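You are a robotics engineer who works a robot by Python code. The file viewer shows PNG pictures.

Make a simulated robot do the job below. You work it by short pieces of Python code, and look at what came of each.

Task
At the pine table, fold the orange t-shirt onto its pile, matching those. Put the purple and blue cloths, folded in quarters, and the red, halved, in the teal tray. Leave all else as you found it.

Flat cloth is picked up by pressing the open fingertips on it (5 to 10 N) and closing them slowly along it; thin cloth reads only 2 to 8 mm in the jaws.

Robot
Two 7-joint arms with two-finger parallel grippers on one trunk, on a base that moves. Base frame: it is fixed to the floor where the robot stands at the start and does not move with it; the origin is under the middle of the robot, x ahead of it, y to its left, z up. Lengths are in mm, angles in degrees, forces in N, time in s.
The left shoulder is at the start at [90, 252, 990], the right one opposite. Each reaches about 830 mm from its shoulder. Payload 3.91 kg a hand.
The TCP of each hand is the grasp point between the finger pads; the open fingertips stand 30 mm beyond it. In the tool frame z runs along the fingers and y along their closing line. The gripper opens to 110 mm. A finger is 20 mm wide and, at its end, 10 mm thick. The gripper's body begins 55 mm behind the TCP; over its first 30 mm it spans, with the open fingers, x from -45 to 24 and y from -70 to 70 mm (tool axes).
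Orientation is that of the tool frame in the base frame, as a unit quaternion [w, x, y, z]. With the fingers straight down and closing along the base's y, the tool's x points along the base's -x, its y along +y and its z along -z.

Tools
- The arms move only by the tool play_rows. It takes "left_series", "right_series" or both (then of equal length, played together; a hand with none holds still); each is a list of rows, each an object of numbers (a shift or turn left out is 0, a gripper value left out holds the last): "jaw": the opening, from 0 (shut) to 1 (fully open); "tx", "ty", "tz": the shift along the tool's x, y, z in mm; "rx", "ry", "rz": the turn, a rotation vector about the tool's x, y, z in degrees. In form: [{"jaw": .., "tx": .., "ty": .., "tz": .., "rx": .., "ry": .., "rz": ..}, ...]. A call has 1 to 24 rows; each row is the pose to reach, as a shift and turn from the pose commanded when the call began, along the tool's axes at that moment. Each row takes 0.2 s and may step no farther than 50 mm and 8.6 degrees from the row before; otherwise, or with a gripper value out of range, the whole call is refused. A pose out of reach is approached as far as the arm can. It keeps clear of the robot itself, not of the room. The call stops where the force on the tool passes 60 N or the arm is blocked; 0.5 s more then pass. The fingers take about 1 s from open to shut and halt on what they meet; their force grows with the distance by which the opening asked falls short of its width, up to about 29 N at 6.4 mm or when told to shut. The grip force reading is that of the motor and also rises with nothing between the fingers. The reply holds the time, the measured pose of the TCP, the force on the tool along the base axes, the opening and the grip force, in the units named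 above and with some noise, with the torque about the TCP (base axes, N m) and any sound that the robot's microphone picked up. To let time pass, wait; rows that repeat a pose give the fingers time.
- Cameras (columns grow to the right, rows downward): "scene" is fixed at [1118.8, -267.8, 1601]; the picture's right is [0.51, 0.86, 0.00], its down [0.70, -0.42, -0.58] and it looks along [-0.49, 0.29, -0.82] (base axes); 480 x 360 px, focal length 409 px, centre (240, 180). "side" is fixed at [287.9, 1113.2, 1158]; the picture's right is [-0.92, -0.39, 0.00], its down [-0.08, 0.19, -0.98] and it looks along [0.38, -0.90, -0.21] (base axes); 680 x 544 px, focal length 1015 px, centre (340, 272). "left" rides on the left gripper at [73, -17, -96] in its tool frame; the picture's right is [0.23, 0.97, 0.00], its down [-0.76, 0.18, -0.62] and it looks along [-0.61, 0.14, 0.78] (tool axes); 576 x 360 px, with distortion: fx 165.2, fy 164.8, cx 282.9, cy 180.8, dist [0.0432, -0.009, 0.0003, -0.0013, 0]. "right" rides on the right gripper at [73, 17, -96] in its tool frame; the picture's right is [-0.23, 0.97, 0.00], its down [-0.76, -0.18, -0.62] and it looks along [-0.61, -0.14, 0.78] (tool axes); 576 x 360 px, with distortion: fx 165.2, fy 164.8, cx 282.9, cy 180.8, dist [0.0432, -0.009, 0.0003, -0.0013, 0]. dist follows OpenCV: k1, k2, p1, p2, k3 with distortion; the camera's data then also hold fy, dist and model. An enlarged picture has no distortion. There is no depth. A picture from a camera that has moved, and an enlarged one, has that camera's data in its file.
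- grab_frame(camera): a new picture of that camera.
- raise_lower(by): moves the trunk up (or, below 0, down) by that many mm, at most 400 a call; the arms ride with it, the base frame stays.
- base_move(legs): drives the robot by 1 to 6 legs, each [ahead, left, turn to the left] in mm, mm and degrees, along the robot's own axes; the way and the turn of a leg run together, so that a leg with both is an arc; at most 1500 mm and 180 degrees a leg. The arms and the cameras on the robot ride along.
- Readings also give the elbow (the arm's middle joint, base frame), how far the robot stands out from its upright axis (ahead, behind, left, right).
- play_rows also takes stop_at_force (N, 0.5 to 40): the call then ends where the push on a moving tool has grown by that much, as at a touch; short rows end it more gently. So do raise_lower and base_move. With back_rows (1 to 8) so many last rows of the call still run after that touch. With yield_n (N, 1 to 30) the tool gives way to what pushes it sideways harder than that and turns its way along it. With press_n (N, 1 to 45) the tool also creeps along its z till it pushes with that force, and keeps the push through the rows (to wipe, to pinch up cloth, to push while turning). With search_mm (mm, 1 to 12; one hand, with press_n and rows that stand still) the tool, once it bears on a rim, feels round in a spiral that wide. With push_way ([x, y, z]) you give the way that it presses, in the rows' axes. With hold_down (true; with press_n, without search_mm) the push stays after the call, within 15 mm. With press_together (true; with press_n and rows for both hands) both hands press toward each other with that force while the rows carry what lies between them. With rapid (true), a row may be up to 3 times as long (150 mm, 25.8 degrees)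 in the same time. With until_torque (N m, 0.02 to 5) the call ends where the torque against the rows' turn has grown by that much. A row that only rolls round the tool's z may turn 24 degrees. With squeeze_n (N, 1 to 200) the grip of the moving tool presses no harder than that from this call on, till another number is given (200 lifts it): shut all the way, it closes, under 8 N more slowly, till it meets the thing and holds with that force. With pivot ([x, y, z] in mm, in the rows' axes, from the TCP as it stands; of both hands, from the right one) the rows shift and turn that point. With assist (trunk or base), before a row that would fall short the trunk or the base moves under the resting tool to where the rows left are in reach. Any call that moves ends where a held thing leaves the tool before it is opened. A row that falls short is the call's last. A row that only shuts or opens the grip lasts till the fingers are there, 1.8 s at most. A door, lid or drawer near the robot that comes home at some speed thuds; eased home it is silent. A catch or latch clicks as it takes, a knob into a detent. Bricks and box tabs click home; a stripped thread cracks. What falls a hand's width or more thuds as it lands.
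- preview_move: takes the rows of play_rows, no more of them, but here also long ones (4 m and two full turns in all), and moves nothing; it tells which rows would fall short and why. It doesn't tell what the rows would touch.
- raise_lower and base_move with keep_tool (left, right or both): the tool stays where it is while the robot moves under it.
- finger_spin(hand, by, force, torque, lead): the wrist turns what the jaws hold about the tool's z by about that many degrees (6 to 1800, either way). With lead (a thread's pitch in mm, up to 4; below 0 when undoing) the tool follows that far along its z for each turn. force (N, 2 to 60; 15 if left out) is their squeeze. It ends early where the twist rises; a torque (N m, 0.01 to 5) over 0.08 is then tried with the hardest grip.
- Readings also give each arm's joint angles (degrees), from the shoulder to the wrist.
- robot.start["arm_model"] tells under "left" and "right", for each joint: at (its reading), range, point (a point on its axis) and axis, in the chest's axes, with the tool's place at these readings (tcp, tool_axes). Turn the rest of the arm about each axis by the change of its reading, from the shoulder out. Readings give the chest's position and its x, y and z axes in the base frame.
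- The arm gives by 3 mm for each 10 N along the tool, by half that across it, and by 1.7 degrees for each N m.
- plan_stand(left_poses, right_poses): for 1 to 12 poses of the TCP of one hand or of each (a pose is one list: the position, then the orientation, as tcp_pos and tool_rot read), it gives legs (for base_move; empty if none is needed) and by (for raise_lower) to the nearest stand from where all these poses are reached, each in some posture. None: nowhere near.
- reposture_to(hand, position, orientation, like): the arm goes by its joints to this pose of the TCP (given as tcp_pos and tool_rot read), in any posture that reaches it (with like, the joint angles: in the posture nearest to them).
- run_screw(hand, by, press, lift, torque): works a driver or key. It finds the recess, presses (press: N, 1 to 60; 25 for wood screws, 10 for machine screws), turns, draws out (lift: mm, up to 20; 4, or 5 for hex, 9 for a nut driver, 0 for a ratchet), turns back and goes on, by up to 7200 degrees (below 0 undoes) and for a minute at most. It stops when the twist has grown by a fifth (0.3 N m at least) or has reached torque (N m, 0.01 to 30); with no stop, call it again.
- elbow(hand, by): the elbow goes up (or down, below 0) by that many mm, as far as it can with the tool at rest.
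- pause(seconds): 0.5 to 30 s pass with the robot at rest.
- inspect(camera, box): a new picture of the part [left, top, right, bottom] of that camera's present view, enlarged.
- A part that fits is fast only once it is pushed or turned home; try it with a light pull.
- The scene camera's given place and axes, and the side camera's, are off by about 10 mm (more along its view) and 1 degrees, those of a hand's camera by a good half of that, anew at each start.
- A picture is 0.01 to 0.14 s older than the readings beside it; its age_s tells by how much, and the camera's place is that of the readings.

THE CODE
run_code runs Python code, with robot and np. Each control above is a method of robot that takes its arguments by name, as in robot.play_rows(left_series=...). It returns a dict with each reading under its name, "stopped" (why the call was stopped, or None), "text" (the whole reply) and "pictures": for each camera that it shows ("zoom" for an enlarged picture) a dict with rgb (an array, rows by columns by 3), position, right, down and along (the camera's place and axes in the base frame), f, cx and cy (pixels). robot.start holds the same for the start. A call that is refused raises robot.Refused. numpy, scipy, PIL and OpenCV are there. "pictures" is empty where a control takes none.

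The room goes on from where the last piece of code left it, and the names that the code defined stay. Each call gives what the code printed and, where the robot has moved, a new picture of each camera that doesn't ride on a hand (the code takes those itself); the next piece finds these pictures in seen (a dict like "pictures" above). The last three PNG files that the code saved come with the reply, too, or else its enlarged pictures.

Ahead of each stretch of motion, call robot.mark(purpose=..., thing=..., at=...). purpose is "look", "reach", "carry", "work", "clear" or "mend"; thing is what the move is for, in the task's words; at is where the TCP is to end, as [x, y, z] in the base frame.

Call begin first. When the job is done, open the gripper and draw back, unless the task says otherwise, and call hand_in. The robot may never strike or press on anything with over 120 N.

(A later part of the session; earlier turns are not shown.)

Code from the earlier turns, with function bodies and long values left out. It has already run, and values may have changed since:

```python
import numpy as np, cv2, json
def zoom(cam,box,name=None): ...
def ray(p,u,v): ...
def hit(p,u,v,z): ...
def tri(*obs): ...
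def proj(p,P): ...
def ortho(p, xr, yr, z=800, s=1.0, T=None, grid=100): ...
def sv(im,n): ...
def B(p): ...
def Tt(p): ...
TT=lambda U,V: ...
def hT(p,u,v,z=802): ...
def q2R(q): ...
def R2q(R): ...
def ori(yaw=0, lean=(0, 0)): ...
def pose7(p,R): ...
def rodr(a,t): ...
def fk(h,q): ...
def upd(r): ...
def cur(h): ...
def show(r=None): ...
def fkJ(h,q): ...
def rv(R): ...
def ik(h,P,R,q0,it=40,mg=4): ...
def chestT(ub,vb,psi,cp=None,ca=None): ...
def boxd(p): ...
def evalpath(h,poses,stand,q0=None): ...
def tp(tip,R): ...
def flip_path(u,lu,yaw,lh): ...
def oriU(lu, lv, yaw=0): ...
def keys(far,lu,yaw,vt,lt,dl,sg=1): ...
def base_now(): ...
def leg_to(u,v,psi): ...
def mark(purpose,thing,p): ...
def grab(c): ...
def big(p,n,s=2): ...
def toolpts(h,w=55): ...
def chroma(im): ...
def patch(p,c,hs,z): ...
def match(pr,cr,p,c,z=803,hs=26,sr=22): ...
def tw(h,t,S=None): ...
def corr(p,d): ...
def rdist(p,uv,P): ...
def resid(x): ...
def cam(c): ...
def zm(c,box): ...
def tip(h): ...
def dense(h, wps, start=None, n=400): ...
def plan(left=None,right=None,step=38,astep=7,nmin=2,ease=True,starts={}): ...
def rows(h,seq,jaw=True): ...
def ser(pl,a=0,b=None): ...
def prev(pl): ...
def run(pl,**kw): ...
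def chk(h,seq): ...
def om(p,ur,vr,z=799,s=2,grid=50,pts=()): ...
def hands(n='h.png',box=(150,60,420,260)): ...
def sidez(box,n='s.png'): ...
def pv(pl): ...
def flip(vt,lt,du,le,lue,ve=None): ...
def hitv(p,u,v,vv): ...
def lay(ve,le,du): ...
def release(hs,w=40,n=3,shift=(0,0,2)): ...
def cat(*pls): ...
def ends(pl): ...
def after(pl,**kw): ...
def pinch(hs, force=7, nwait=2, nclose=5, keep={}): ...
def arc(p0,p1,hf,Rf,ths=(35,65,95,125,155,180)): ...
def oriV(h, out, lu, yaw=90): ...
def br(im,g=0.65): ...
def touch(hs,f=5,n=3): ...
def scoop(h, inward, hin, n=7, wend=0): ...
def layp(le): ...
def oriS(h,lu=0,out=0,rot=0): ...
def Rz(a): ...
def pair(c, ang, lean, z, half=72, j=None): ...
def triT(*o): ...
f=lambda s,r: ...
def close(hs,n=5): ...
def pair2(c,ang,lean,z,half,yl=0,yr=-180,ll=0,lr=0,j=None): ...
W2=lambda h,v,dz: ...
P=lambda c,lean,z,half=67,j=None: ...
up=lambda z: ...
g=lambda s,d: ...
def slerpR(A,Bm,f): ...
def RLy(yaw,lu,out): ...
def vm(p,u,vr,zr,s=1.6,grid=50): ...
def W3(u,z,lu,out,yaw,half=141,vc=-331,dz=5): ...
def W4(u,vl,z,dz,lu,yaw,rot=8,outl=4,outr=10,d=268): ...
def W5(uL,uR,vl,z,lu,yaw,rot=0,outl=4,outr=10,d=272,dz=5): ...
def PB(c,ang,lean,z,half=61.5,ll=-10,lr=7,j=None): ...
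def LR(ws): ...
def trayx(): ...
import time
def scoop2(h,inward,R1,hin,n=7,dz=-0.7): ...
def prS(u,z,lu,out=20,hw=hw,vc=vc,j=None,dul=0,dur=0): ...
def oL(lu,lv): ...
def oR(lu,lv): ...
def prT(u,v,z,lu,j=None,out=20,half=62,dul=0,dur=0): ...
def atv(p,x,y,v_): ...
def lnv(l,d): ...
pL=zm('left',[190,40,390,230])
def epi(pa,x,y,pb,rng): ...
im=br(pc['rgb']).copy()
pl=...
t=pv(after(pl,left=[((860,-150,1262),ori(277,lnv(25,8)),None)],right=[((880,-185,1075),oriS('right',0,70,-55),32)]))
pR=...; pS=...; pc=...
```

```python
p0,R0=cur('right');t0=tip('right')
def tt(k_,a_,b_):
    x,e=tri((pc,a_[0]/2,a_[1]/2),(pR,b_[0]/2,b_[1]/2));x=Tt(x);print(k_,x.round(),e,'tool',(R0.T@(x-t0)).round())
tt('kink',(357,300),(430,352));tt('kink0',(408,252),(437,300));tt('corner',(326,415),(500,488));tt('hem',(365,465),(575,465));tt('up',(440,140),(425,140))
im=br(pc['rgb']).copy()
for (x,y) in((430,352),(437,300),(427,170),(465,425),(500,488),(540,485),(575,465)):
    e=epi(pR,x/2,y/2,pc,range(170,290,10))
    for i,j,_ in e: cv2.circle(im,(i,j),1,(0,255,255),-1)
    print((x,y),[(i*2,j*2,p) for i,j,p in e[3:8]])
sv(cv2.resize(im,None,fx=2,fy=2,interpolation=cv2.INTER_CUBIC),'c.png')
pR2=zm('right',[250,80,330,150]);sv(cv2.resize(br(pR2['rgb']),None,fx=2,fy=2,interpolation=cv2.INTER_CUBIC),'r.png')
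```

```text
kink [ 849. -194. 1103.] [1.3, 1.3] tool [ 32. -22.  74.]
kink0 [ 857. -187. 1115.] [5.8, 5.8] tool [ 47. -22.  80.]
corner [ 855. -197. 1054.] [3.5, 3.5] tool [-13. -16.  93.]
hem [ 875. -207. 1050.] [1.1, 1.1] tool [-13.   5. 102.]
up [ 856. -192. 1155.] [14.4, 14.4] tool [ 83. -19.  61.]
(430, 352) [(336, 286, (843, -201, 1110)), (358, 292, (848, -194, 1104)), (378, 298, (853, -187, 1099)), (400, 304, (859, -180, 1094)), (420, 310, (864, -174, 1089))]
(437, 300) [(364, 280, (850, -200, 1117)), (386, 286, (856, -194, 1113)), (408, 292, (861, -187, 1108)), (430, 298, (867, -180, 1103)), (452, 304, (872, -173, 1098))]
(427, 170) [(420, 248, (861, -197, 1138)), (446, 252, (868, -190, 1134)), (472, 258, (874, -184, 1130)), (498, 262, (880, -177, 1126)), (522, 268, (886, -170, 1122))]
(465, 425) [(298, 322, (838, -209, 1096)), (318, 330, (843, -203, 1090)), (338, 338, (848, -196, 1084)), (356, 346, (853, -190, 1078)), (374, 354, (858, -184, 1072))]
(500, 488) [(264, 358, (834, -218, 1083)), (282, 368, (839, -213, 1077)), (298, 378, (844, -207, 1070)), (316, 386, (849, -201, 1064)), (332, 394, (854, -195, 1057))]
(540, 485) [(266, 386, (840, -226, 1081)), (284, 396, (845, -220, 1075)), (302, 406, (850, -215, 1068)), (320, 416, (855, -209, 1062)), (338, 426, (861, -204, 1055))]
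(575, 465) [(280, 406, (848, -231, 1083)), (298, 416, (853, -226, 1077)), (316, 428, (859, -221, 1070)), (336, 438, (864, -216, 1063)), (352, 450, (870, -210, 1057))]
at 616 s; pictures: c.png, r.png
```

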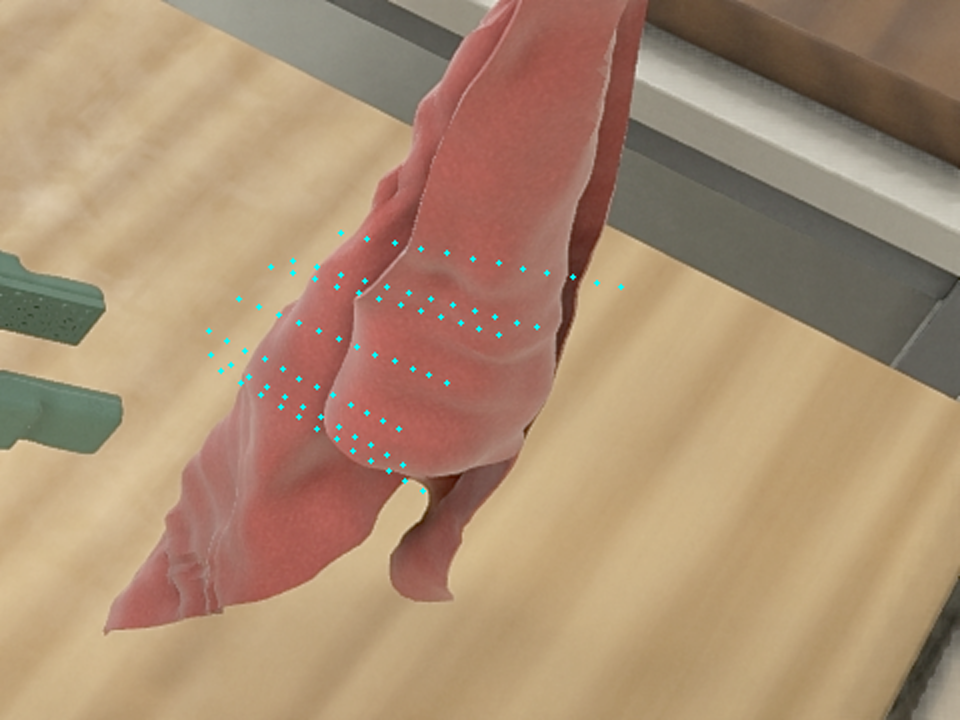

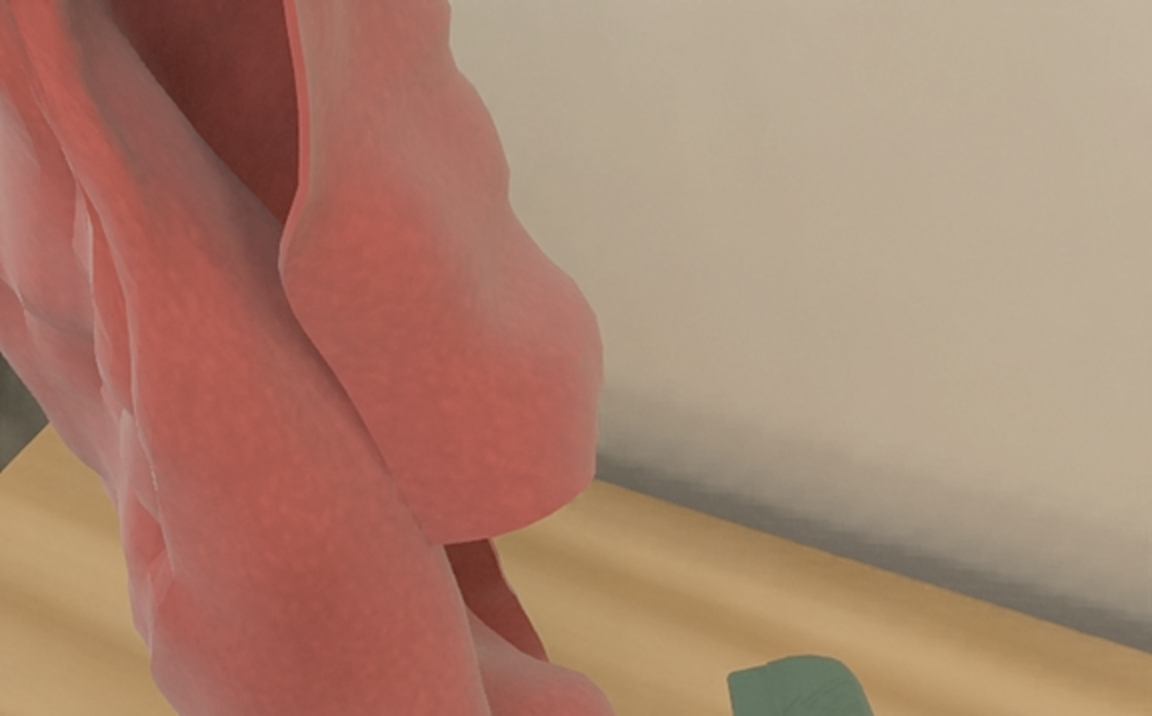

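```python
RA=oriS('right',0,72,-55);RB=oriS('right',0,72,-72)
pl=plan(right=[((838,-213,1134),RA,26),((879,-184,1122),RA,24)],step=18,astep=4)
t=pv(after(pl,right=[((875,-194,1066),RB,13)]));print(t)
if 'every row' in t[1]:
    mark('reach','red cloth',(875,-194,1066))
    run(pl);show()
    pc=zm('scene',[335,100,435,200]);pR=zm('right',[230,95,350,205])
    sv(cv2.resize(br(pc['rgb']),None,fx=2,fy=2,interpolation=cv2.INTER_CUBIC),'c.png');sv(cv2.resize(br(pR['rgb']),None,fx=2,fy=2,interpolation=cv2.INTER_CUBIC),'r.png')
```

```text
(12, 'right hand would fall short: row 11, 12 (row 11: joint 5 at its end (1 is at the shoulder); short by 13.0 mm and 4.0 degrees; another posture of the arm reaches the last pose; with assist the robot looks for a place from which the')
at 616 s; pictures: scene, side
```

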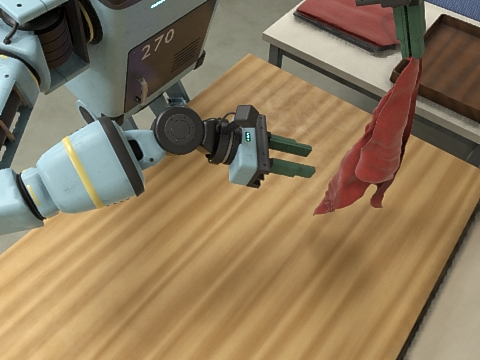

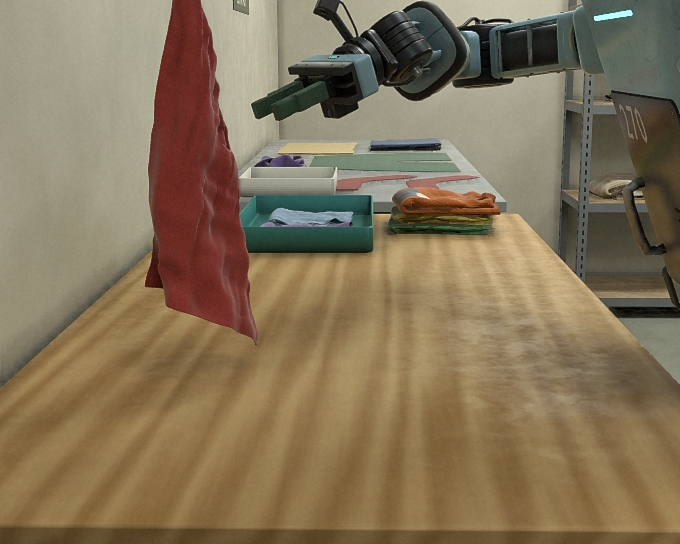

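```python
ok=None
for rot,out in((-70,62),(-66,66),(-64,70),(-60,70)):
    RB=oriS('right',0,out,rot);t=pv(after(pl,right=[((875,-194,1066),RB,13)]));print(rot,out,t[1][:100])
    if 'every row' in t[1]: ok=RB;break
RB=ok
if ok is not None:
    mark('reach','red cloth',(875,-194,1066))
    run(pl);show()
    pc=zm('scene',[335,100,435,200]);pR=zm('right',[230,95,350,205])
    sv(cv2.resize(br(pc['rgb']),None,fx=2,fy=2,interpolation=cv2.INTER_CUBIC),'c.png');sv(cv2.resize(br(pR['rgb']),None,fx=2,fy=2,interpolation=cv2.INTER_CUBIC),'r.png')
```

```text
-70 62 every row is in reach
left tcp [ 847.4 -151.2 1289.2] tip [ 859.9 -149.4 1262. ] z [ 0.42  0.06 -0.91] y [0.9  0.11 0.42] F [ 0.2 -1.1  0. ] w 1.8 g 26.4 q [145.1, -0.2, -97.1, 58.5, -79.5, 92.0, 154.0]
right tcp [ 855.3 -200.7 1131.8] tip [ 878.6 -184.3 1122.5] z [ 0.78  0.55 -0.31] y [ 0.57 -0.82  0.  ] F [ 0.4 -0.6  0.1] w 26.0 g 0.0 q [99.9, 41.0, -78.1, 115.3, -150.3, 45.9, 58.6]
base [ 279. -138.] hd 0.3 t 618.4 chest [ 304. -141. 1201.]
at 618 s; pictures: scene, side, c.png, r.png
```

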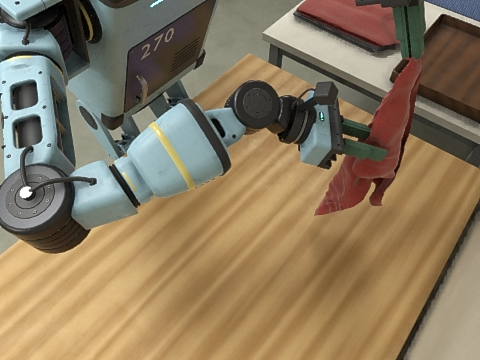

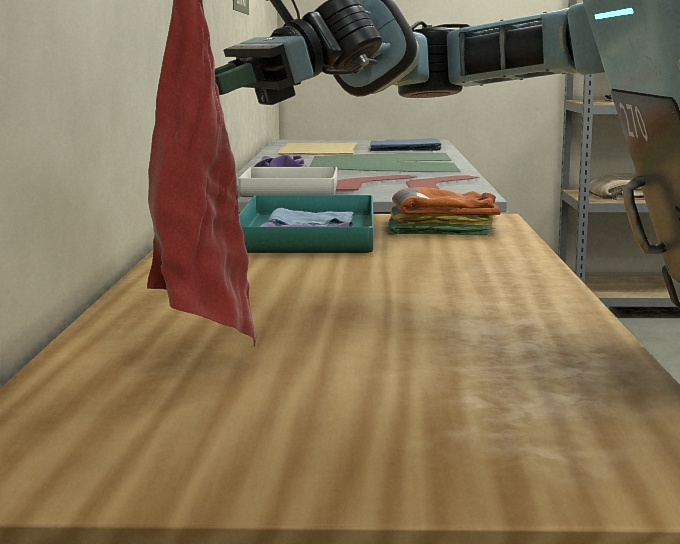

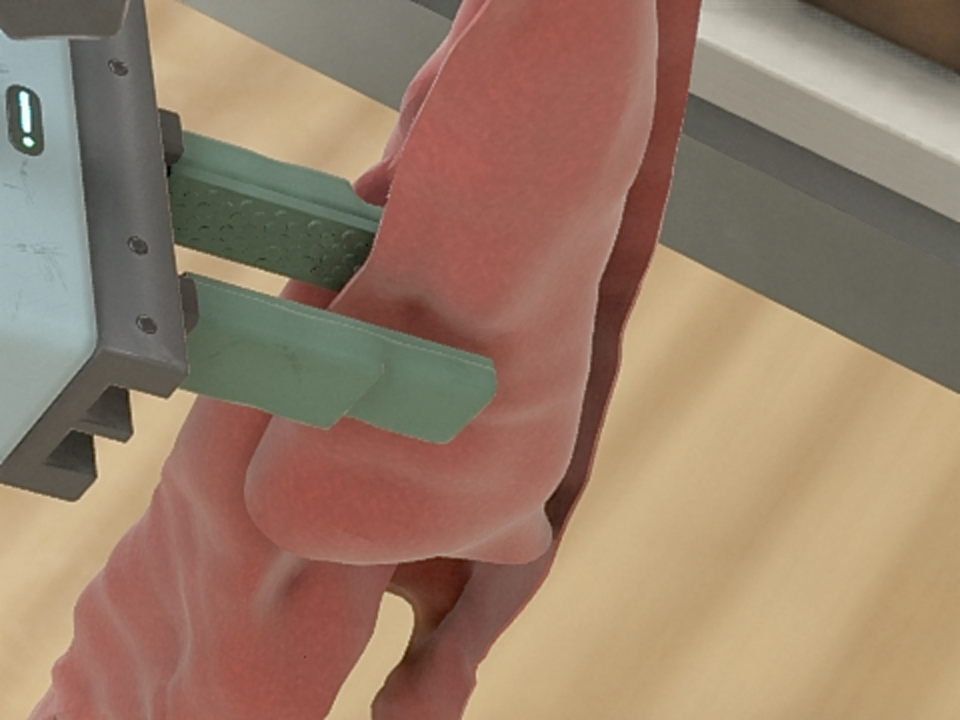

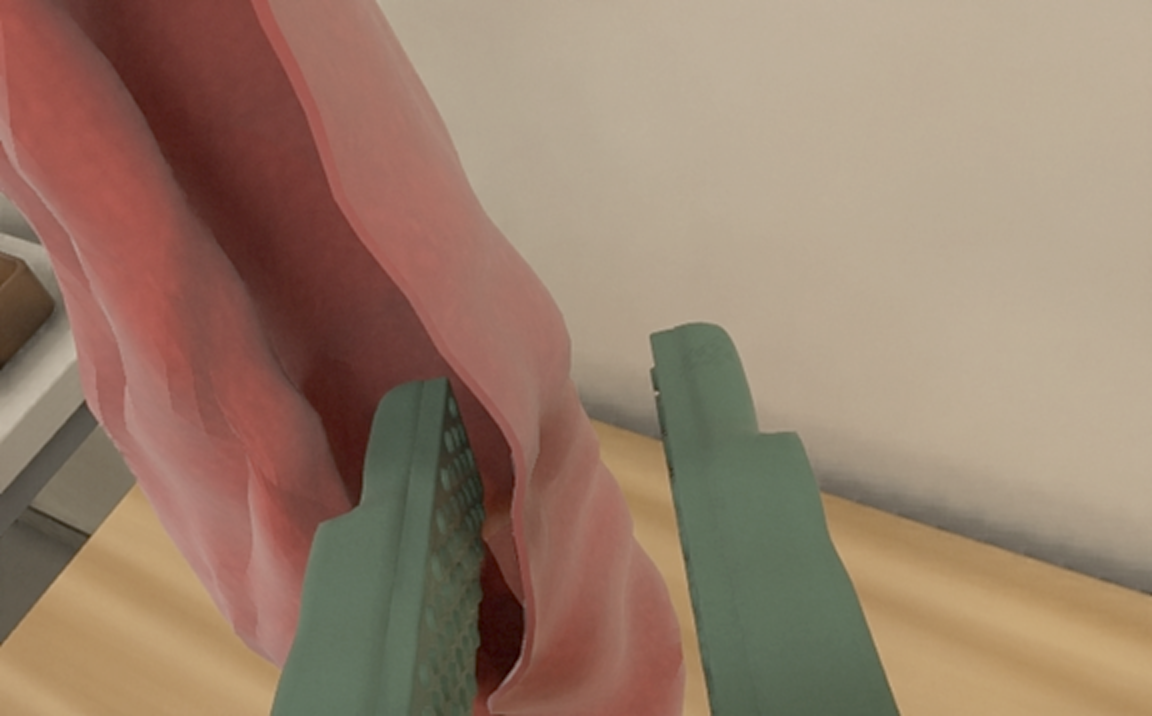

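```python
pl=plan(right=[((876,-188,1100),slerpR(RA,RB,.55),17),((875,-191,1080),RB,16)],step=10,astep=4,ease=False)
run(pl);show()
pc=zm('scene',[335,110,435,210]);pR=zm('right',[230,105,350,215])
sv(cv2.resize(br(pc['rgb']),None,fx=2,fy=2,interpolation=cv2.INTER_CUBIC),'c.png');sv(cv2.resize(br(pR['rgb']),None,fx=2,fy=2,interpolation=cv2.INTER_CUBIC),'r.png')
```

```text
left tcp [ 847.4 -151.3 1289.3] tip [ 859.9 -149.5 1262.1] z [ 0.42  0.06 -0.91] y [0.9  0.11 0.42] F [ 0.1 -1.3  0. ] w 1.8 g 26.4 q [145.1, -0.2, -97.1, 58.5, -79.5, 92.0, 154.0]
right tcp [ 849.5 -200.  1094. ] tip [ 874.4 -190.9 1079.9] z [ 0.83  0.3  -0.47] y [ 0.34 -0.94 -0.  ] F [ 0.  -0.4 -0.2] w 16.0 g 0.0 q [99.5, 34.0, -79.6, 115.6, -152.1, 68.4, 68.3]
base [ 279. -138.] hd 0.3 t 621.1 chest [ 304. -141. 1202.]
at 621 s; pictures: scene, side, c.png, r.png
```

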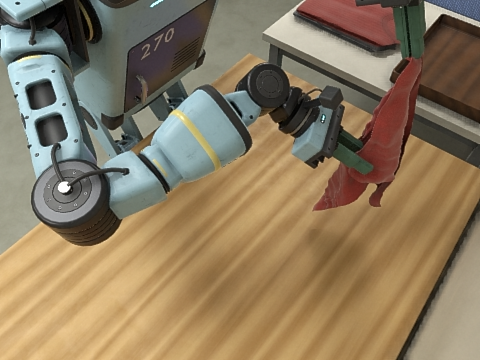

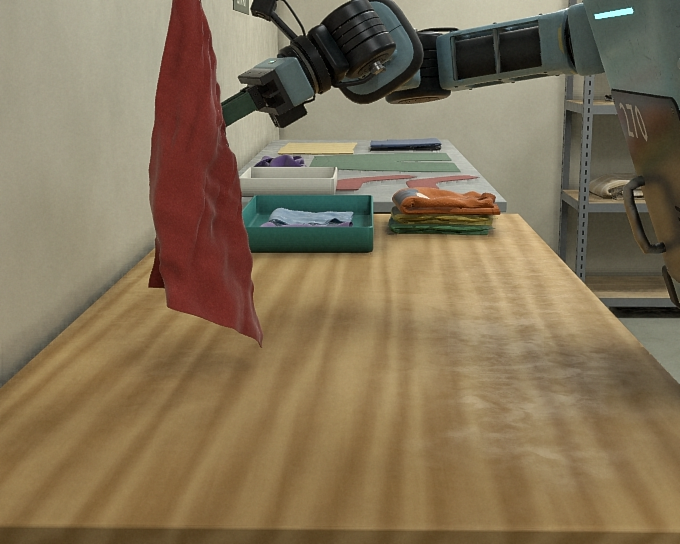

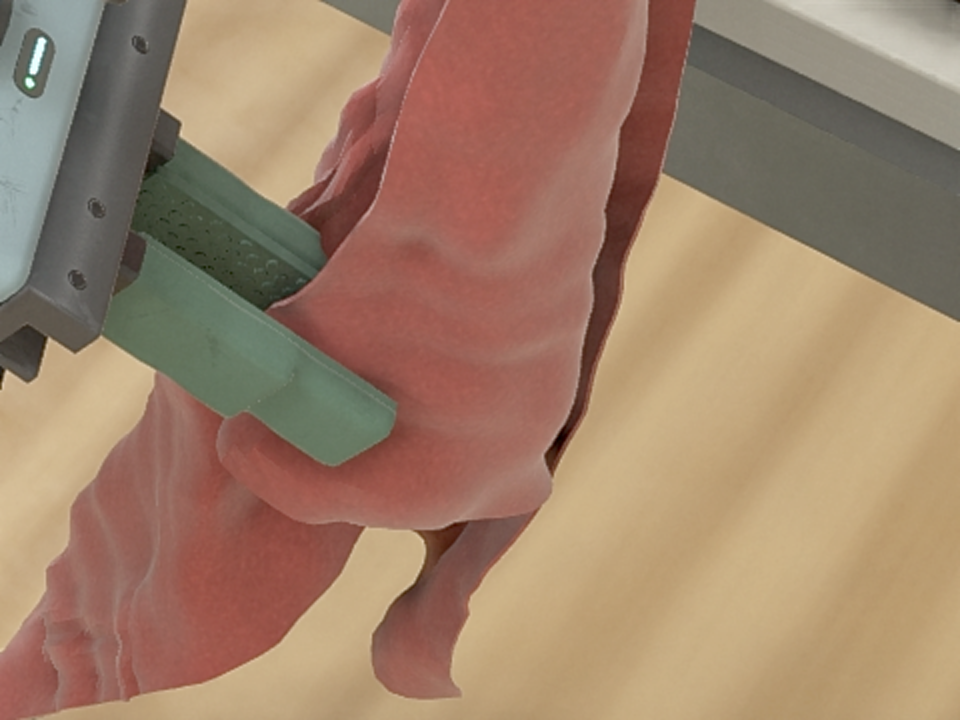

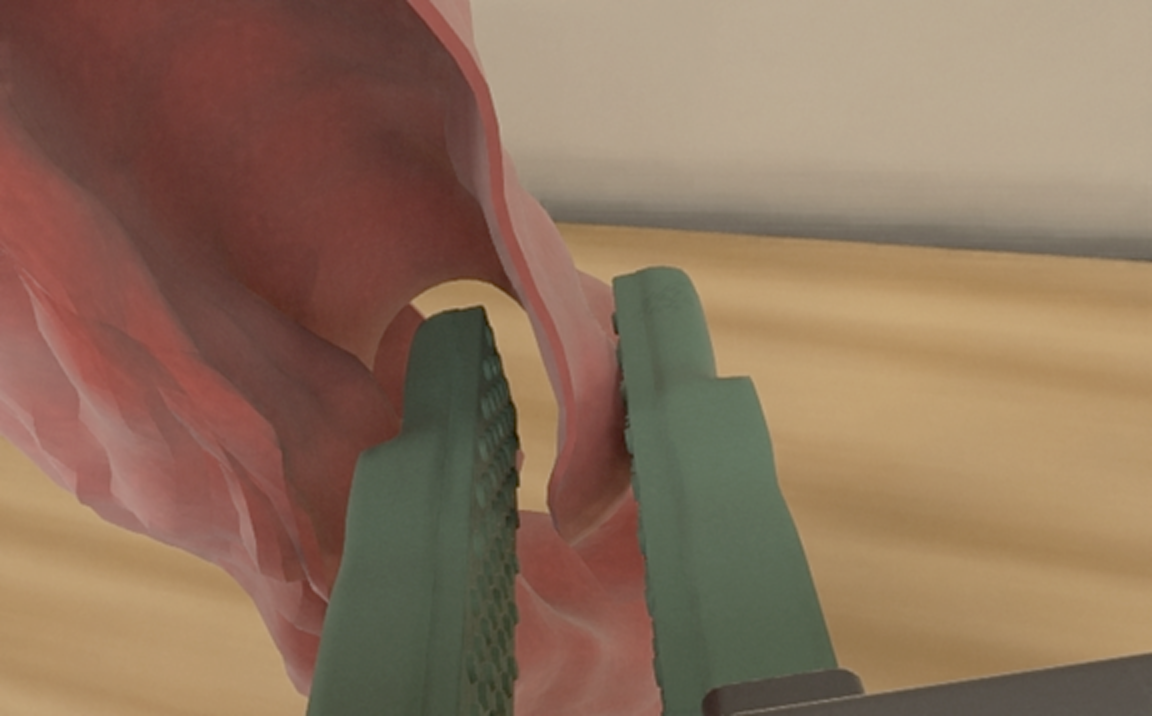

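```python
pl=plan(right=[((871,-194,1065),RB,16)],step=8,ease=False)
pl['right']+=[(pl['right'][-1][0],RB,0)]*3
run(pl);show()
pc=zm('scene',[335,110,435,210]);pR=zm('right',[230,105,350,215])
sv(cv2.resize(br(pc['rgb']),None,fx=1.5,fy=1.5,interpolation=cv2.INTER_CUBIC),'c.png');sv(cv2.resize(br(pR['rgb']),None,fx=1.5,fy=1.5,interpolation=cv2.INTER_CUBIC),'r.png')
```

```text
left tcp [ 847.4 -151.1 1289.3] tip [ 859.9 -149.3 1262.1] z [ 0.42  0.06 -0.91] y [0.9  0.11 0.42] F [ 0.2 -1.4  0.2] w 1.8 g 26.6 q [145.1, -0.2, -97.1, 58.5, -79.5, 92.0, 154.0]
right tcp [ 845.7 -202.8 1079.3] tip [ 870.6 -193.8 1065.2] z [ 0.83  0.3  -0.47] y [ 0.34 -0.94 -0.  ] F [ 0.2 -0.2  0.1] w 2.0 g 28.9 q [97.6, 34.8, -80.1, 116.5, -154.4, 67.8, 69.0]
base [ 279. -138.] hd 0.3 t 624.5 chest [ 304. -141. 1202.]
at 625 s; pictures: scene, side, c.png, r.png
```

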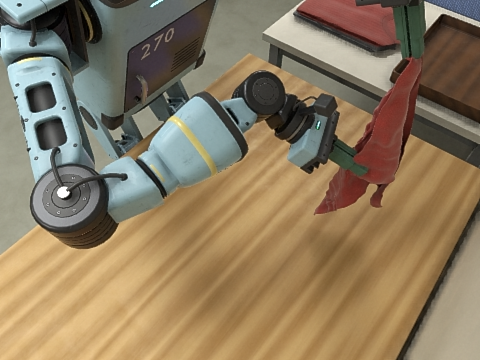

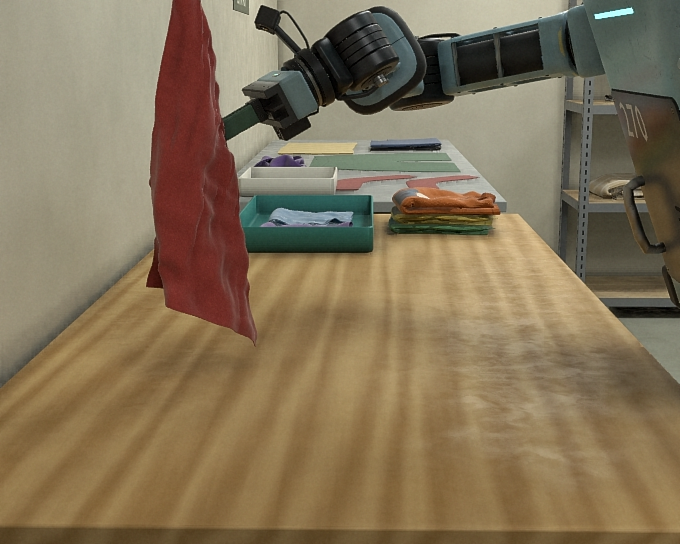

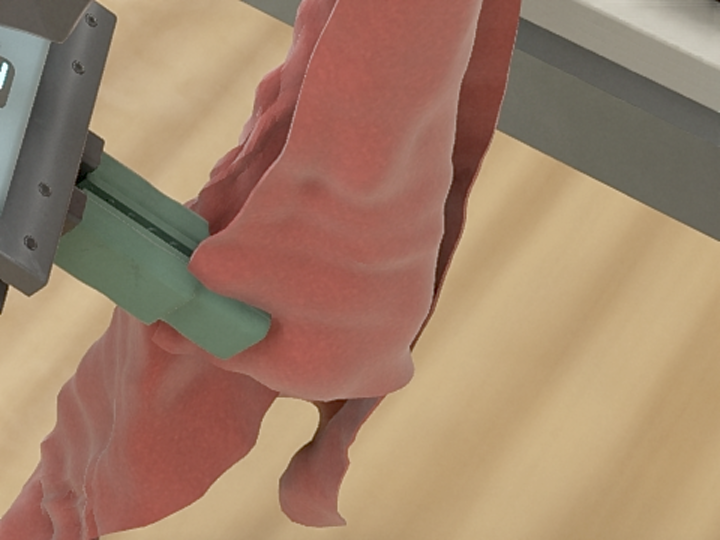

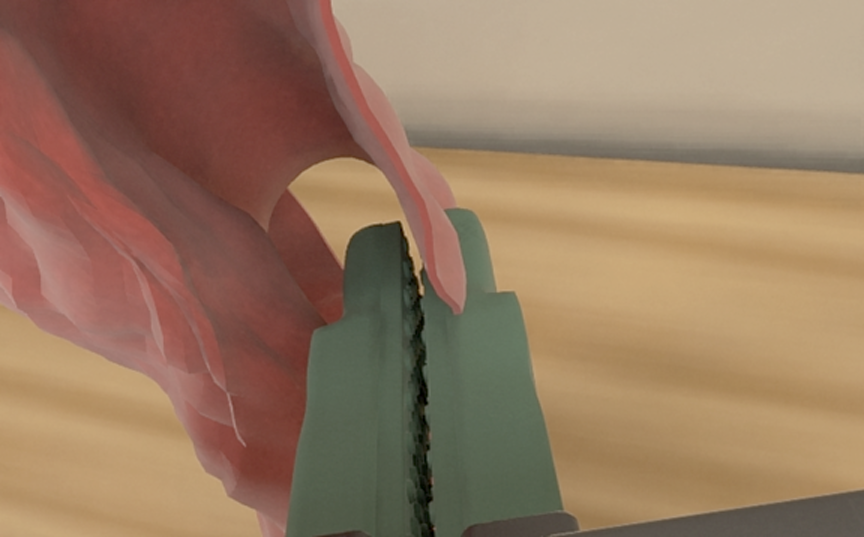

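```python
def prR(u,v,z,lu,j=None,half=102,yl=268,ol=10,orr=24,dul=0,dur=0): return ((u+dul,v+half,z),RLy(yl,lu,ol),j),((u+dur,v-half,z+5),oriS('right',lu,orr),j)
du,dv=5,-912;vR=-1120-dv
Lw=[((825,-125,1258),RLy(273,18,5),None),prR(750,vR,1245,8)[0]]
Rw=[((825,-255,1115),oriS('right',4,50,-38),None),prR(750,vR,1245,8)[1]]
p3=plan(left=Lw,right=Rw,step=24,astep=6)
dd=[np.linalg.norm((a[0]+30*a[1][:,2])-(b[0]+30*b[1][:,2])) for a,b in zip(p3['left'],p3['right'])];print(np.round(dd))
print(pv(p3))
ws=[prR(725-du,vR,1180,4),prR(860-du,vR,1100,18),prR(940-du,vR,1000,24),prR(830-du,vR,940,20),prR(760-du,vR,840,18),prR(725-du,vR,860,18)]
print(pv(after(p3,**LR(ws))))
```

```text
[203. 203. 201. 198. 196. 194. 193. 191. 189. 188. 188. 190. 194. 200.
 204.]
(15, 'every row is in reach')
(34, 'every row is in reach')
at 625 s; pictures: scene, side
```

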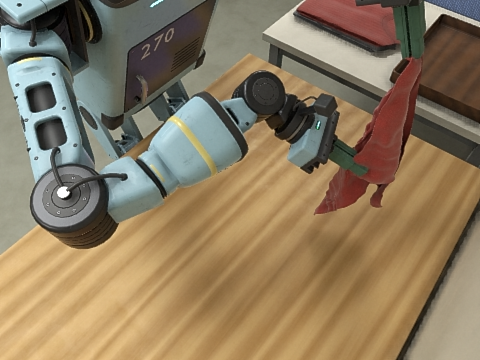

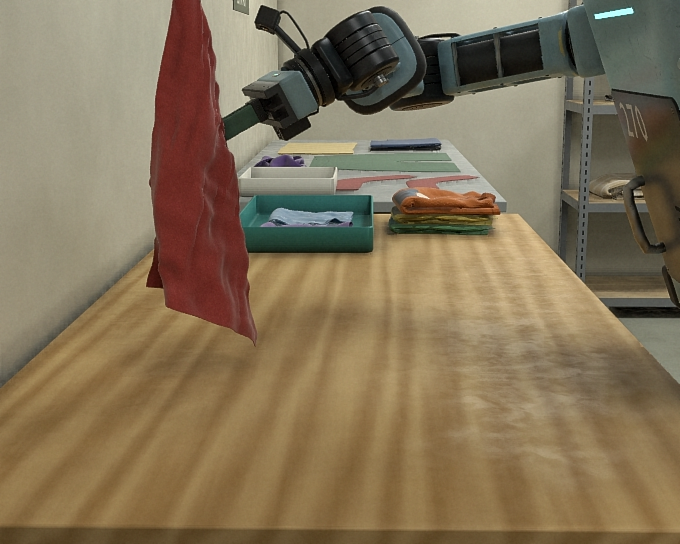

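```python
mark('carry','red cloth',(750,vR,1245))
run(p3);show()
time.sleep(1.5)
pc=zm('scene',[220,0,420,240]);pS=zm('side',[220,0,400,340]);a_,b_=hands('h.png',(190,30,390,220))
sv(np.hstack([cv2.resize(br(pc['rgb']),(725,544),interpolation=cv2.INTER_CUBIC),br(pS['rgb'])]),'c.png');sv(br(vm(pc,752,(-380,-40),(820,1290),s=1.6)),'v.png')
```

```text
left tcp [ 746.1 -102.  1274.4] tip [ 750.2 -107.2 1245.1] z [ 0.14 -0.17 -0.98] y [ 0.99 -0.03  0.14] F [ 0.2 -3.6  0.8] w 1.8 g 26.0 q [142.2, 19.8, -87.3, 85.4, -64.4, 92.9, 157.0]
right tcp [ 745.8 -321.5 1277.2] tip [ 749.6 -309.4 1250. ] z [ 0.13  0.4  -0.91] y [0.99 0.01 0.14] F [-0.3  2.1  0.6] w 2.0 g 29.1 q [131.8, 45.5, -74.2, 96.1, -63.4, 93.9, -32.2]
base [ 279. -138.] hd 0.3 t 628.0 chest [ 304. -141. 1201.]
at 630 s; pictures: scene, side, h.png, c.png, v.png
```

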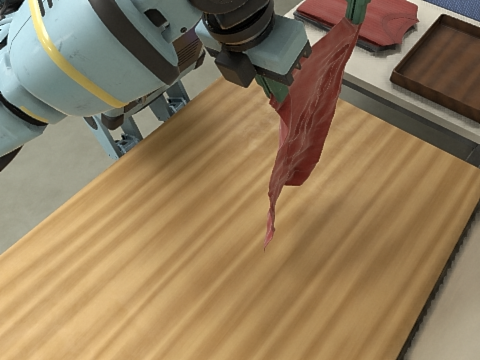

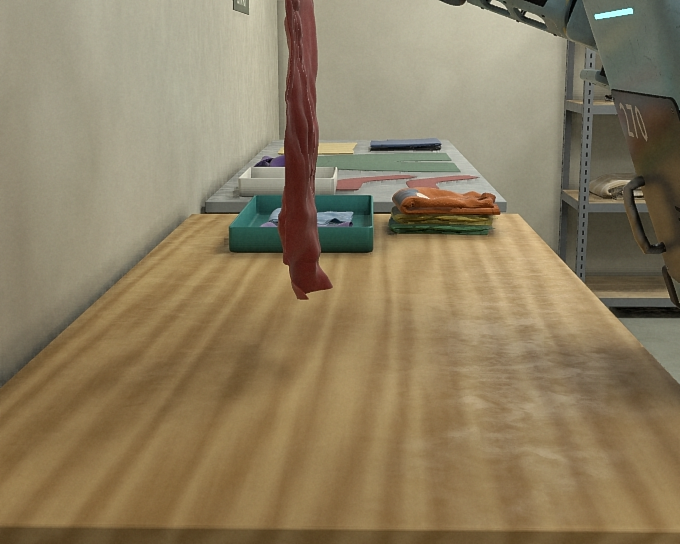

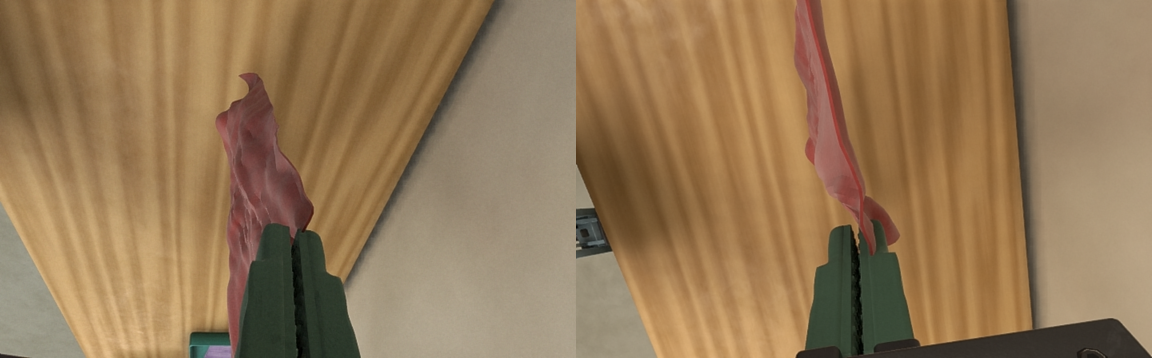

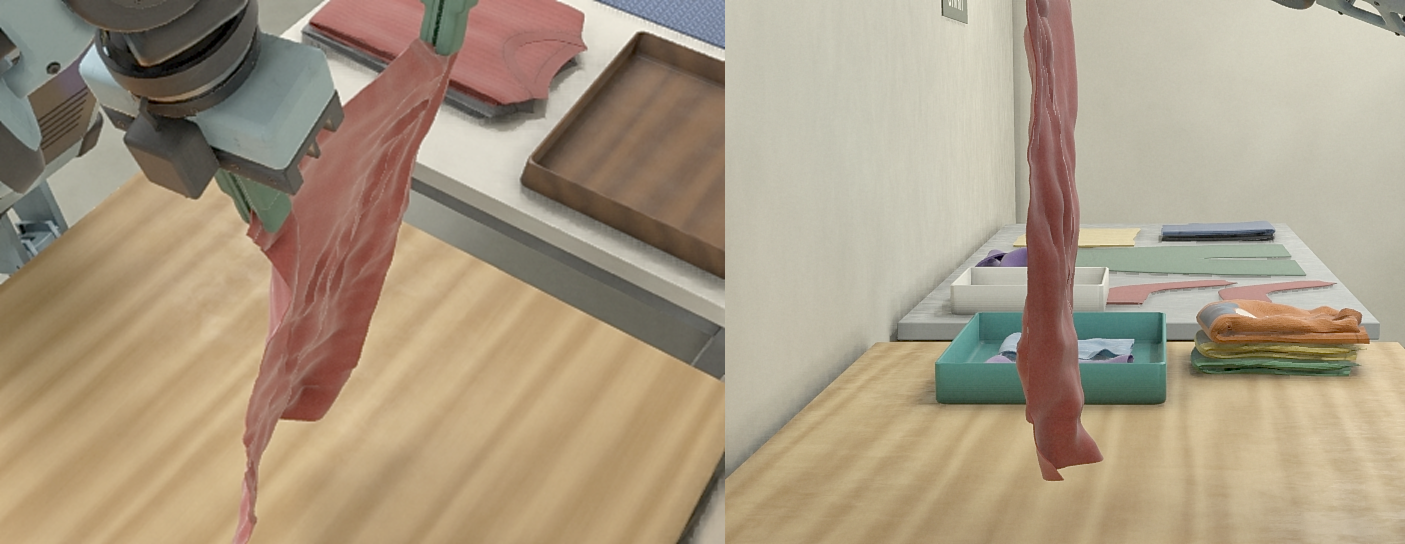

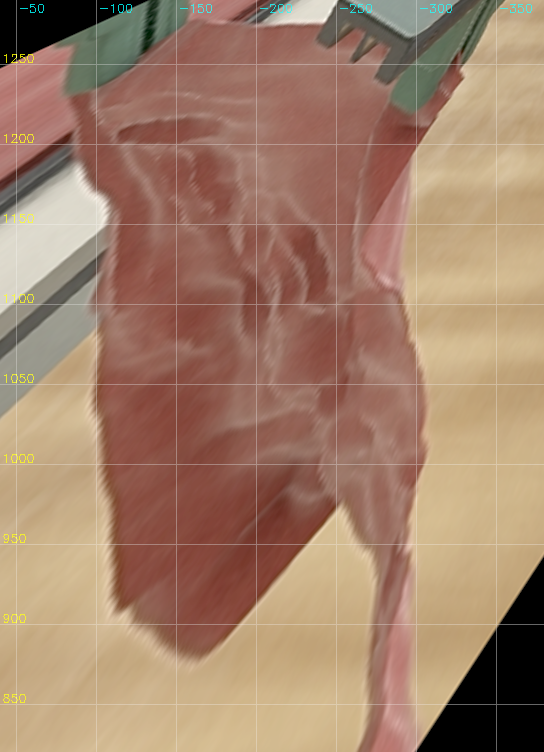

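```python
pc=zm('scene',[240,130,340,265]);pS=zm('side',[255,190,355,310]);pL=zm('left',[235,50,335,150]);pR=zm('right',[235,80,335,180])
sv(np.hstack([cv2.resize(br(pc['rgb']),(725,544),interpolation=cv2.INTER_CUBIC),br(pS['rgb'])]),'c.png');sv(np.hstack([br(pL['rgb']),br(pR['rgb'])]),'h.png')
```

```text
at 632 s; pictures: c.png, h.png
```

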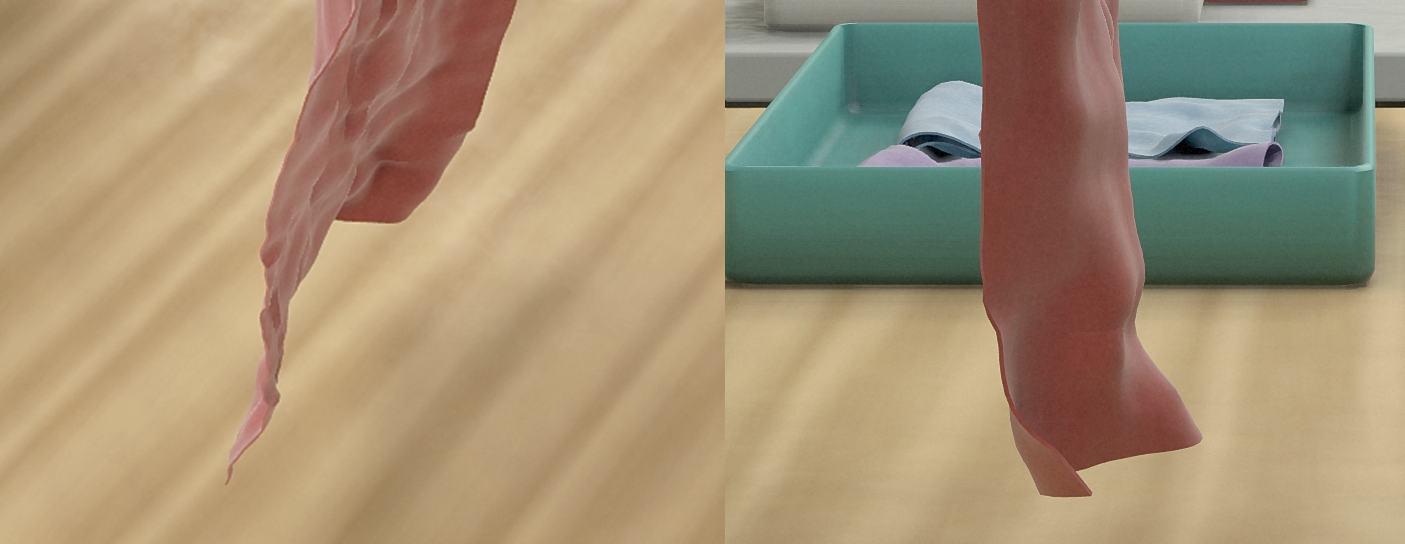

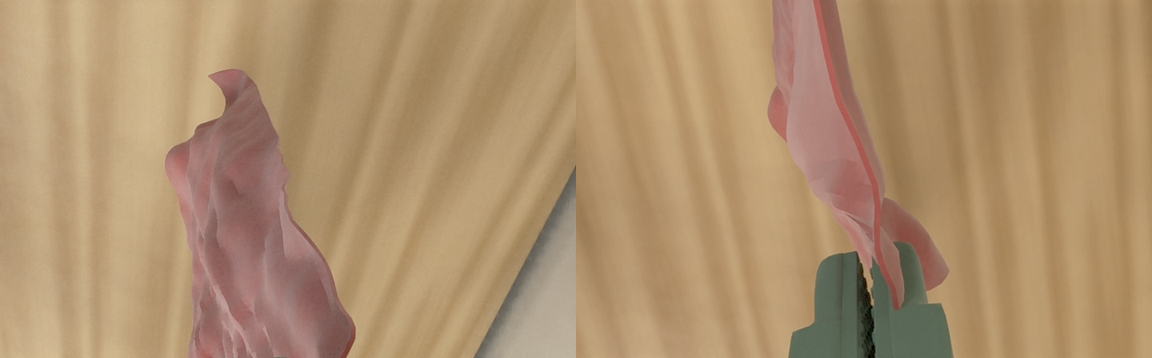

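```python
print(atv(pS,365,495,-100),atv(pS,475,442,-190))
BU,BV=284,-1052;du,dv=BU-279,BV+138;vR=-1120-dv;H=99
ws=[prR(912-du,vR,1190,22,half=H),prR(780-du,vR,1110,12,half=H),prR(682-du,vR,995,2,half=H),prR(800-du,vR,945,-4,half=H),prR(880-du,vR,838,-8,half=H),prR(905-du,vR,865,-2,half=H)]
print(pv(plan(**LR(ws))))
pl=plan(**LR([prR(850-du,vR,1245,20,half=H)]),step=24)
t=pv(pl);print(t)
if 'every row' in t[1]:
    mark('carry','red cloth',(850,-1120,1245))
    run(pl);show()
```

```text
[ 733. -100.  902.] [ 712. -190.  894.]
(22, 'every row is in reach')
(5, 'every row is in reach')
left tcp [ 835.  -101.7 1272.3] tip [ 844.9 -106.9 1244.5] z [ 0.33 -0.17 -0.93] y [ 0.94 -0.04  0.34] F [ 0.1 -1.9  0.2] w 1.8 g 26.7 q [139.9, 16.0, -90.1, 74.0, -76.3, 86.6, 146.0]
right tcp [ 836.2 -318.  1275.4] tip [ 845.6 -305.9 1249.6] z [ 0.31  0.4  -0.86] y [ 0.94 -0.01  0.34] F [-0.8  0.2  0.2] w 2.0 g 29.2 q [129.0, 39.7, -75.0, 84.3, -75.7, 87.1, -43.7]
base [ 279. -138.] hd 0.3 t 633.3 chest [ 304. -141. 1201.]
at 633 s; pictures: scene, side
```

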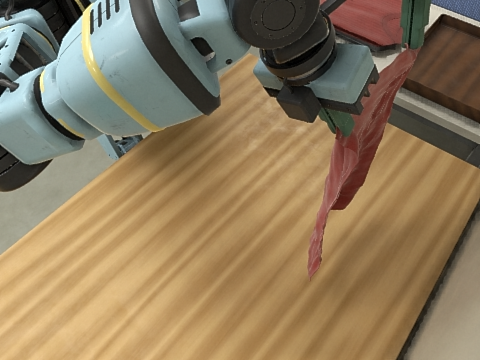

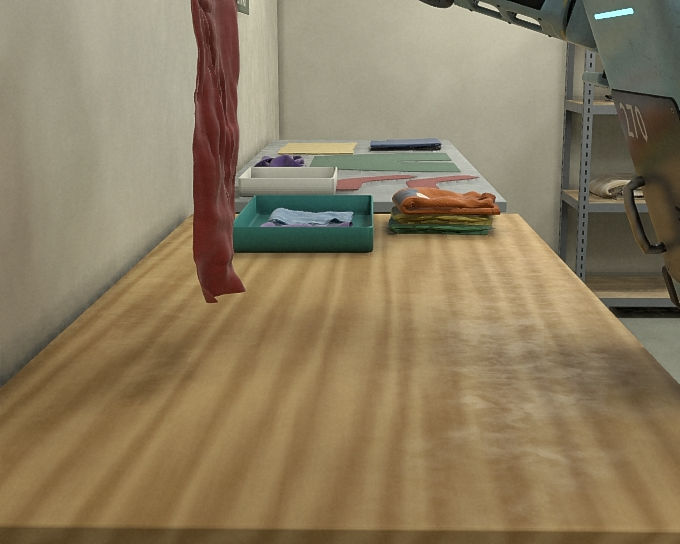

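```python
r=upd(robot.base_move(legs=[leg_to(283,-1046,0)]));show(r)
time.sleep(1)
pL=cam('left');pR=cam('right');sv(cv2.resize(np.vstack([br(pL['rgb'][:260,100:500]),br(pR['rgb'][:260,60:460])]),None,fx=2,fy=2,interpolation=cv2.INTER_CUBIC),'h.png');pS=zm('side',[200,0,420,260]);sv(br(pS['rgb']),'s.png')
sv(br(om(pR,(660,970),(-1360,-880),z=815,s=2)),'o.png')
```

```text
STOPPED: stopped in leg 1: the robot was blocked (the scanner: something stands in the base's way); the commanded pose is now the measured one
left tcp [  839.8 -1021.5  1272.8] tip [  850.  -1026.6  1245. ] z [ 0.34 -0.17 -0.93] y [ 0.94 -0.04  0.35] F [ 0.1 -2.   0.7] w 1.8 g 26.0 q [140.0, 16.0, -90.2, 74.2, -76.5, 86.5, 146.1]
right tcp [  841.4 -1237.6  1274.9] tip [  850.8 -1225.4  1249.2] z [ 0.32  0.41 -0.86] y [ 0.94 -0.01  0.34] F [-0.8  0.1  0.5] w 2.0 g 28.7 q [128.9, 39.9, -74.8, 84.7, -75.8, 86.7, -43.5]
base [  281. -1060.] hd 0.2 t 648.5 chest [  309. -1060.  1201.]
at 648 s; pictures: scene, side, h.png, s.png, o.png
```

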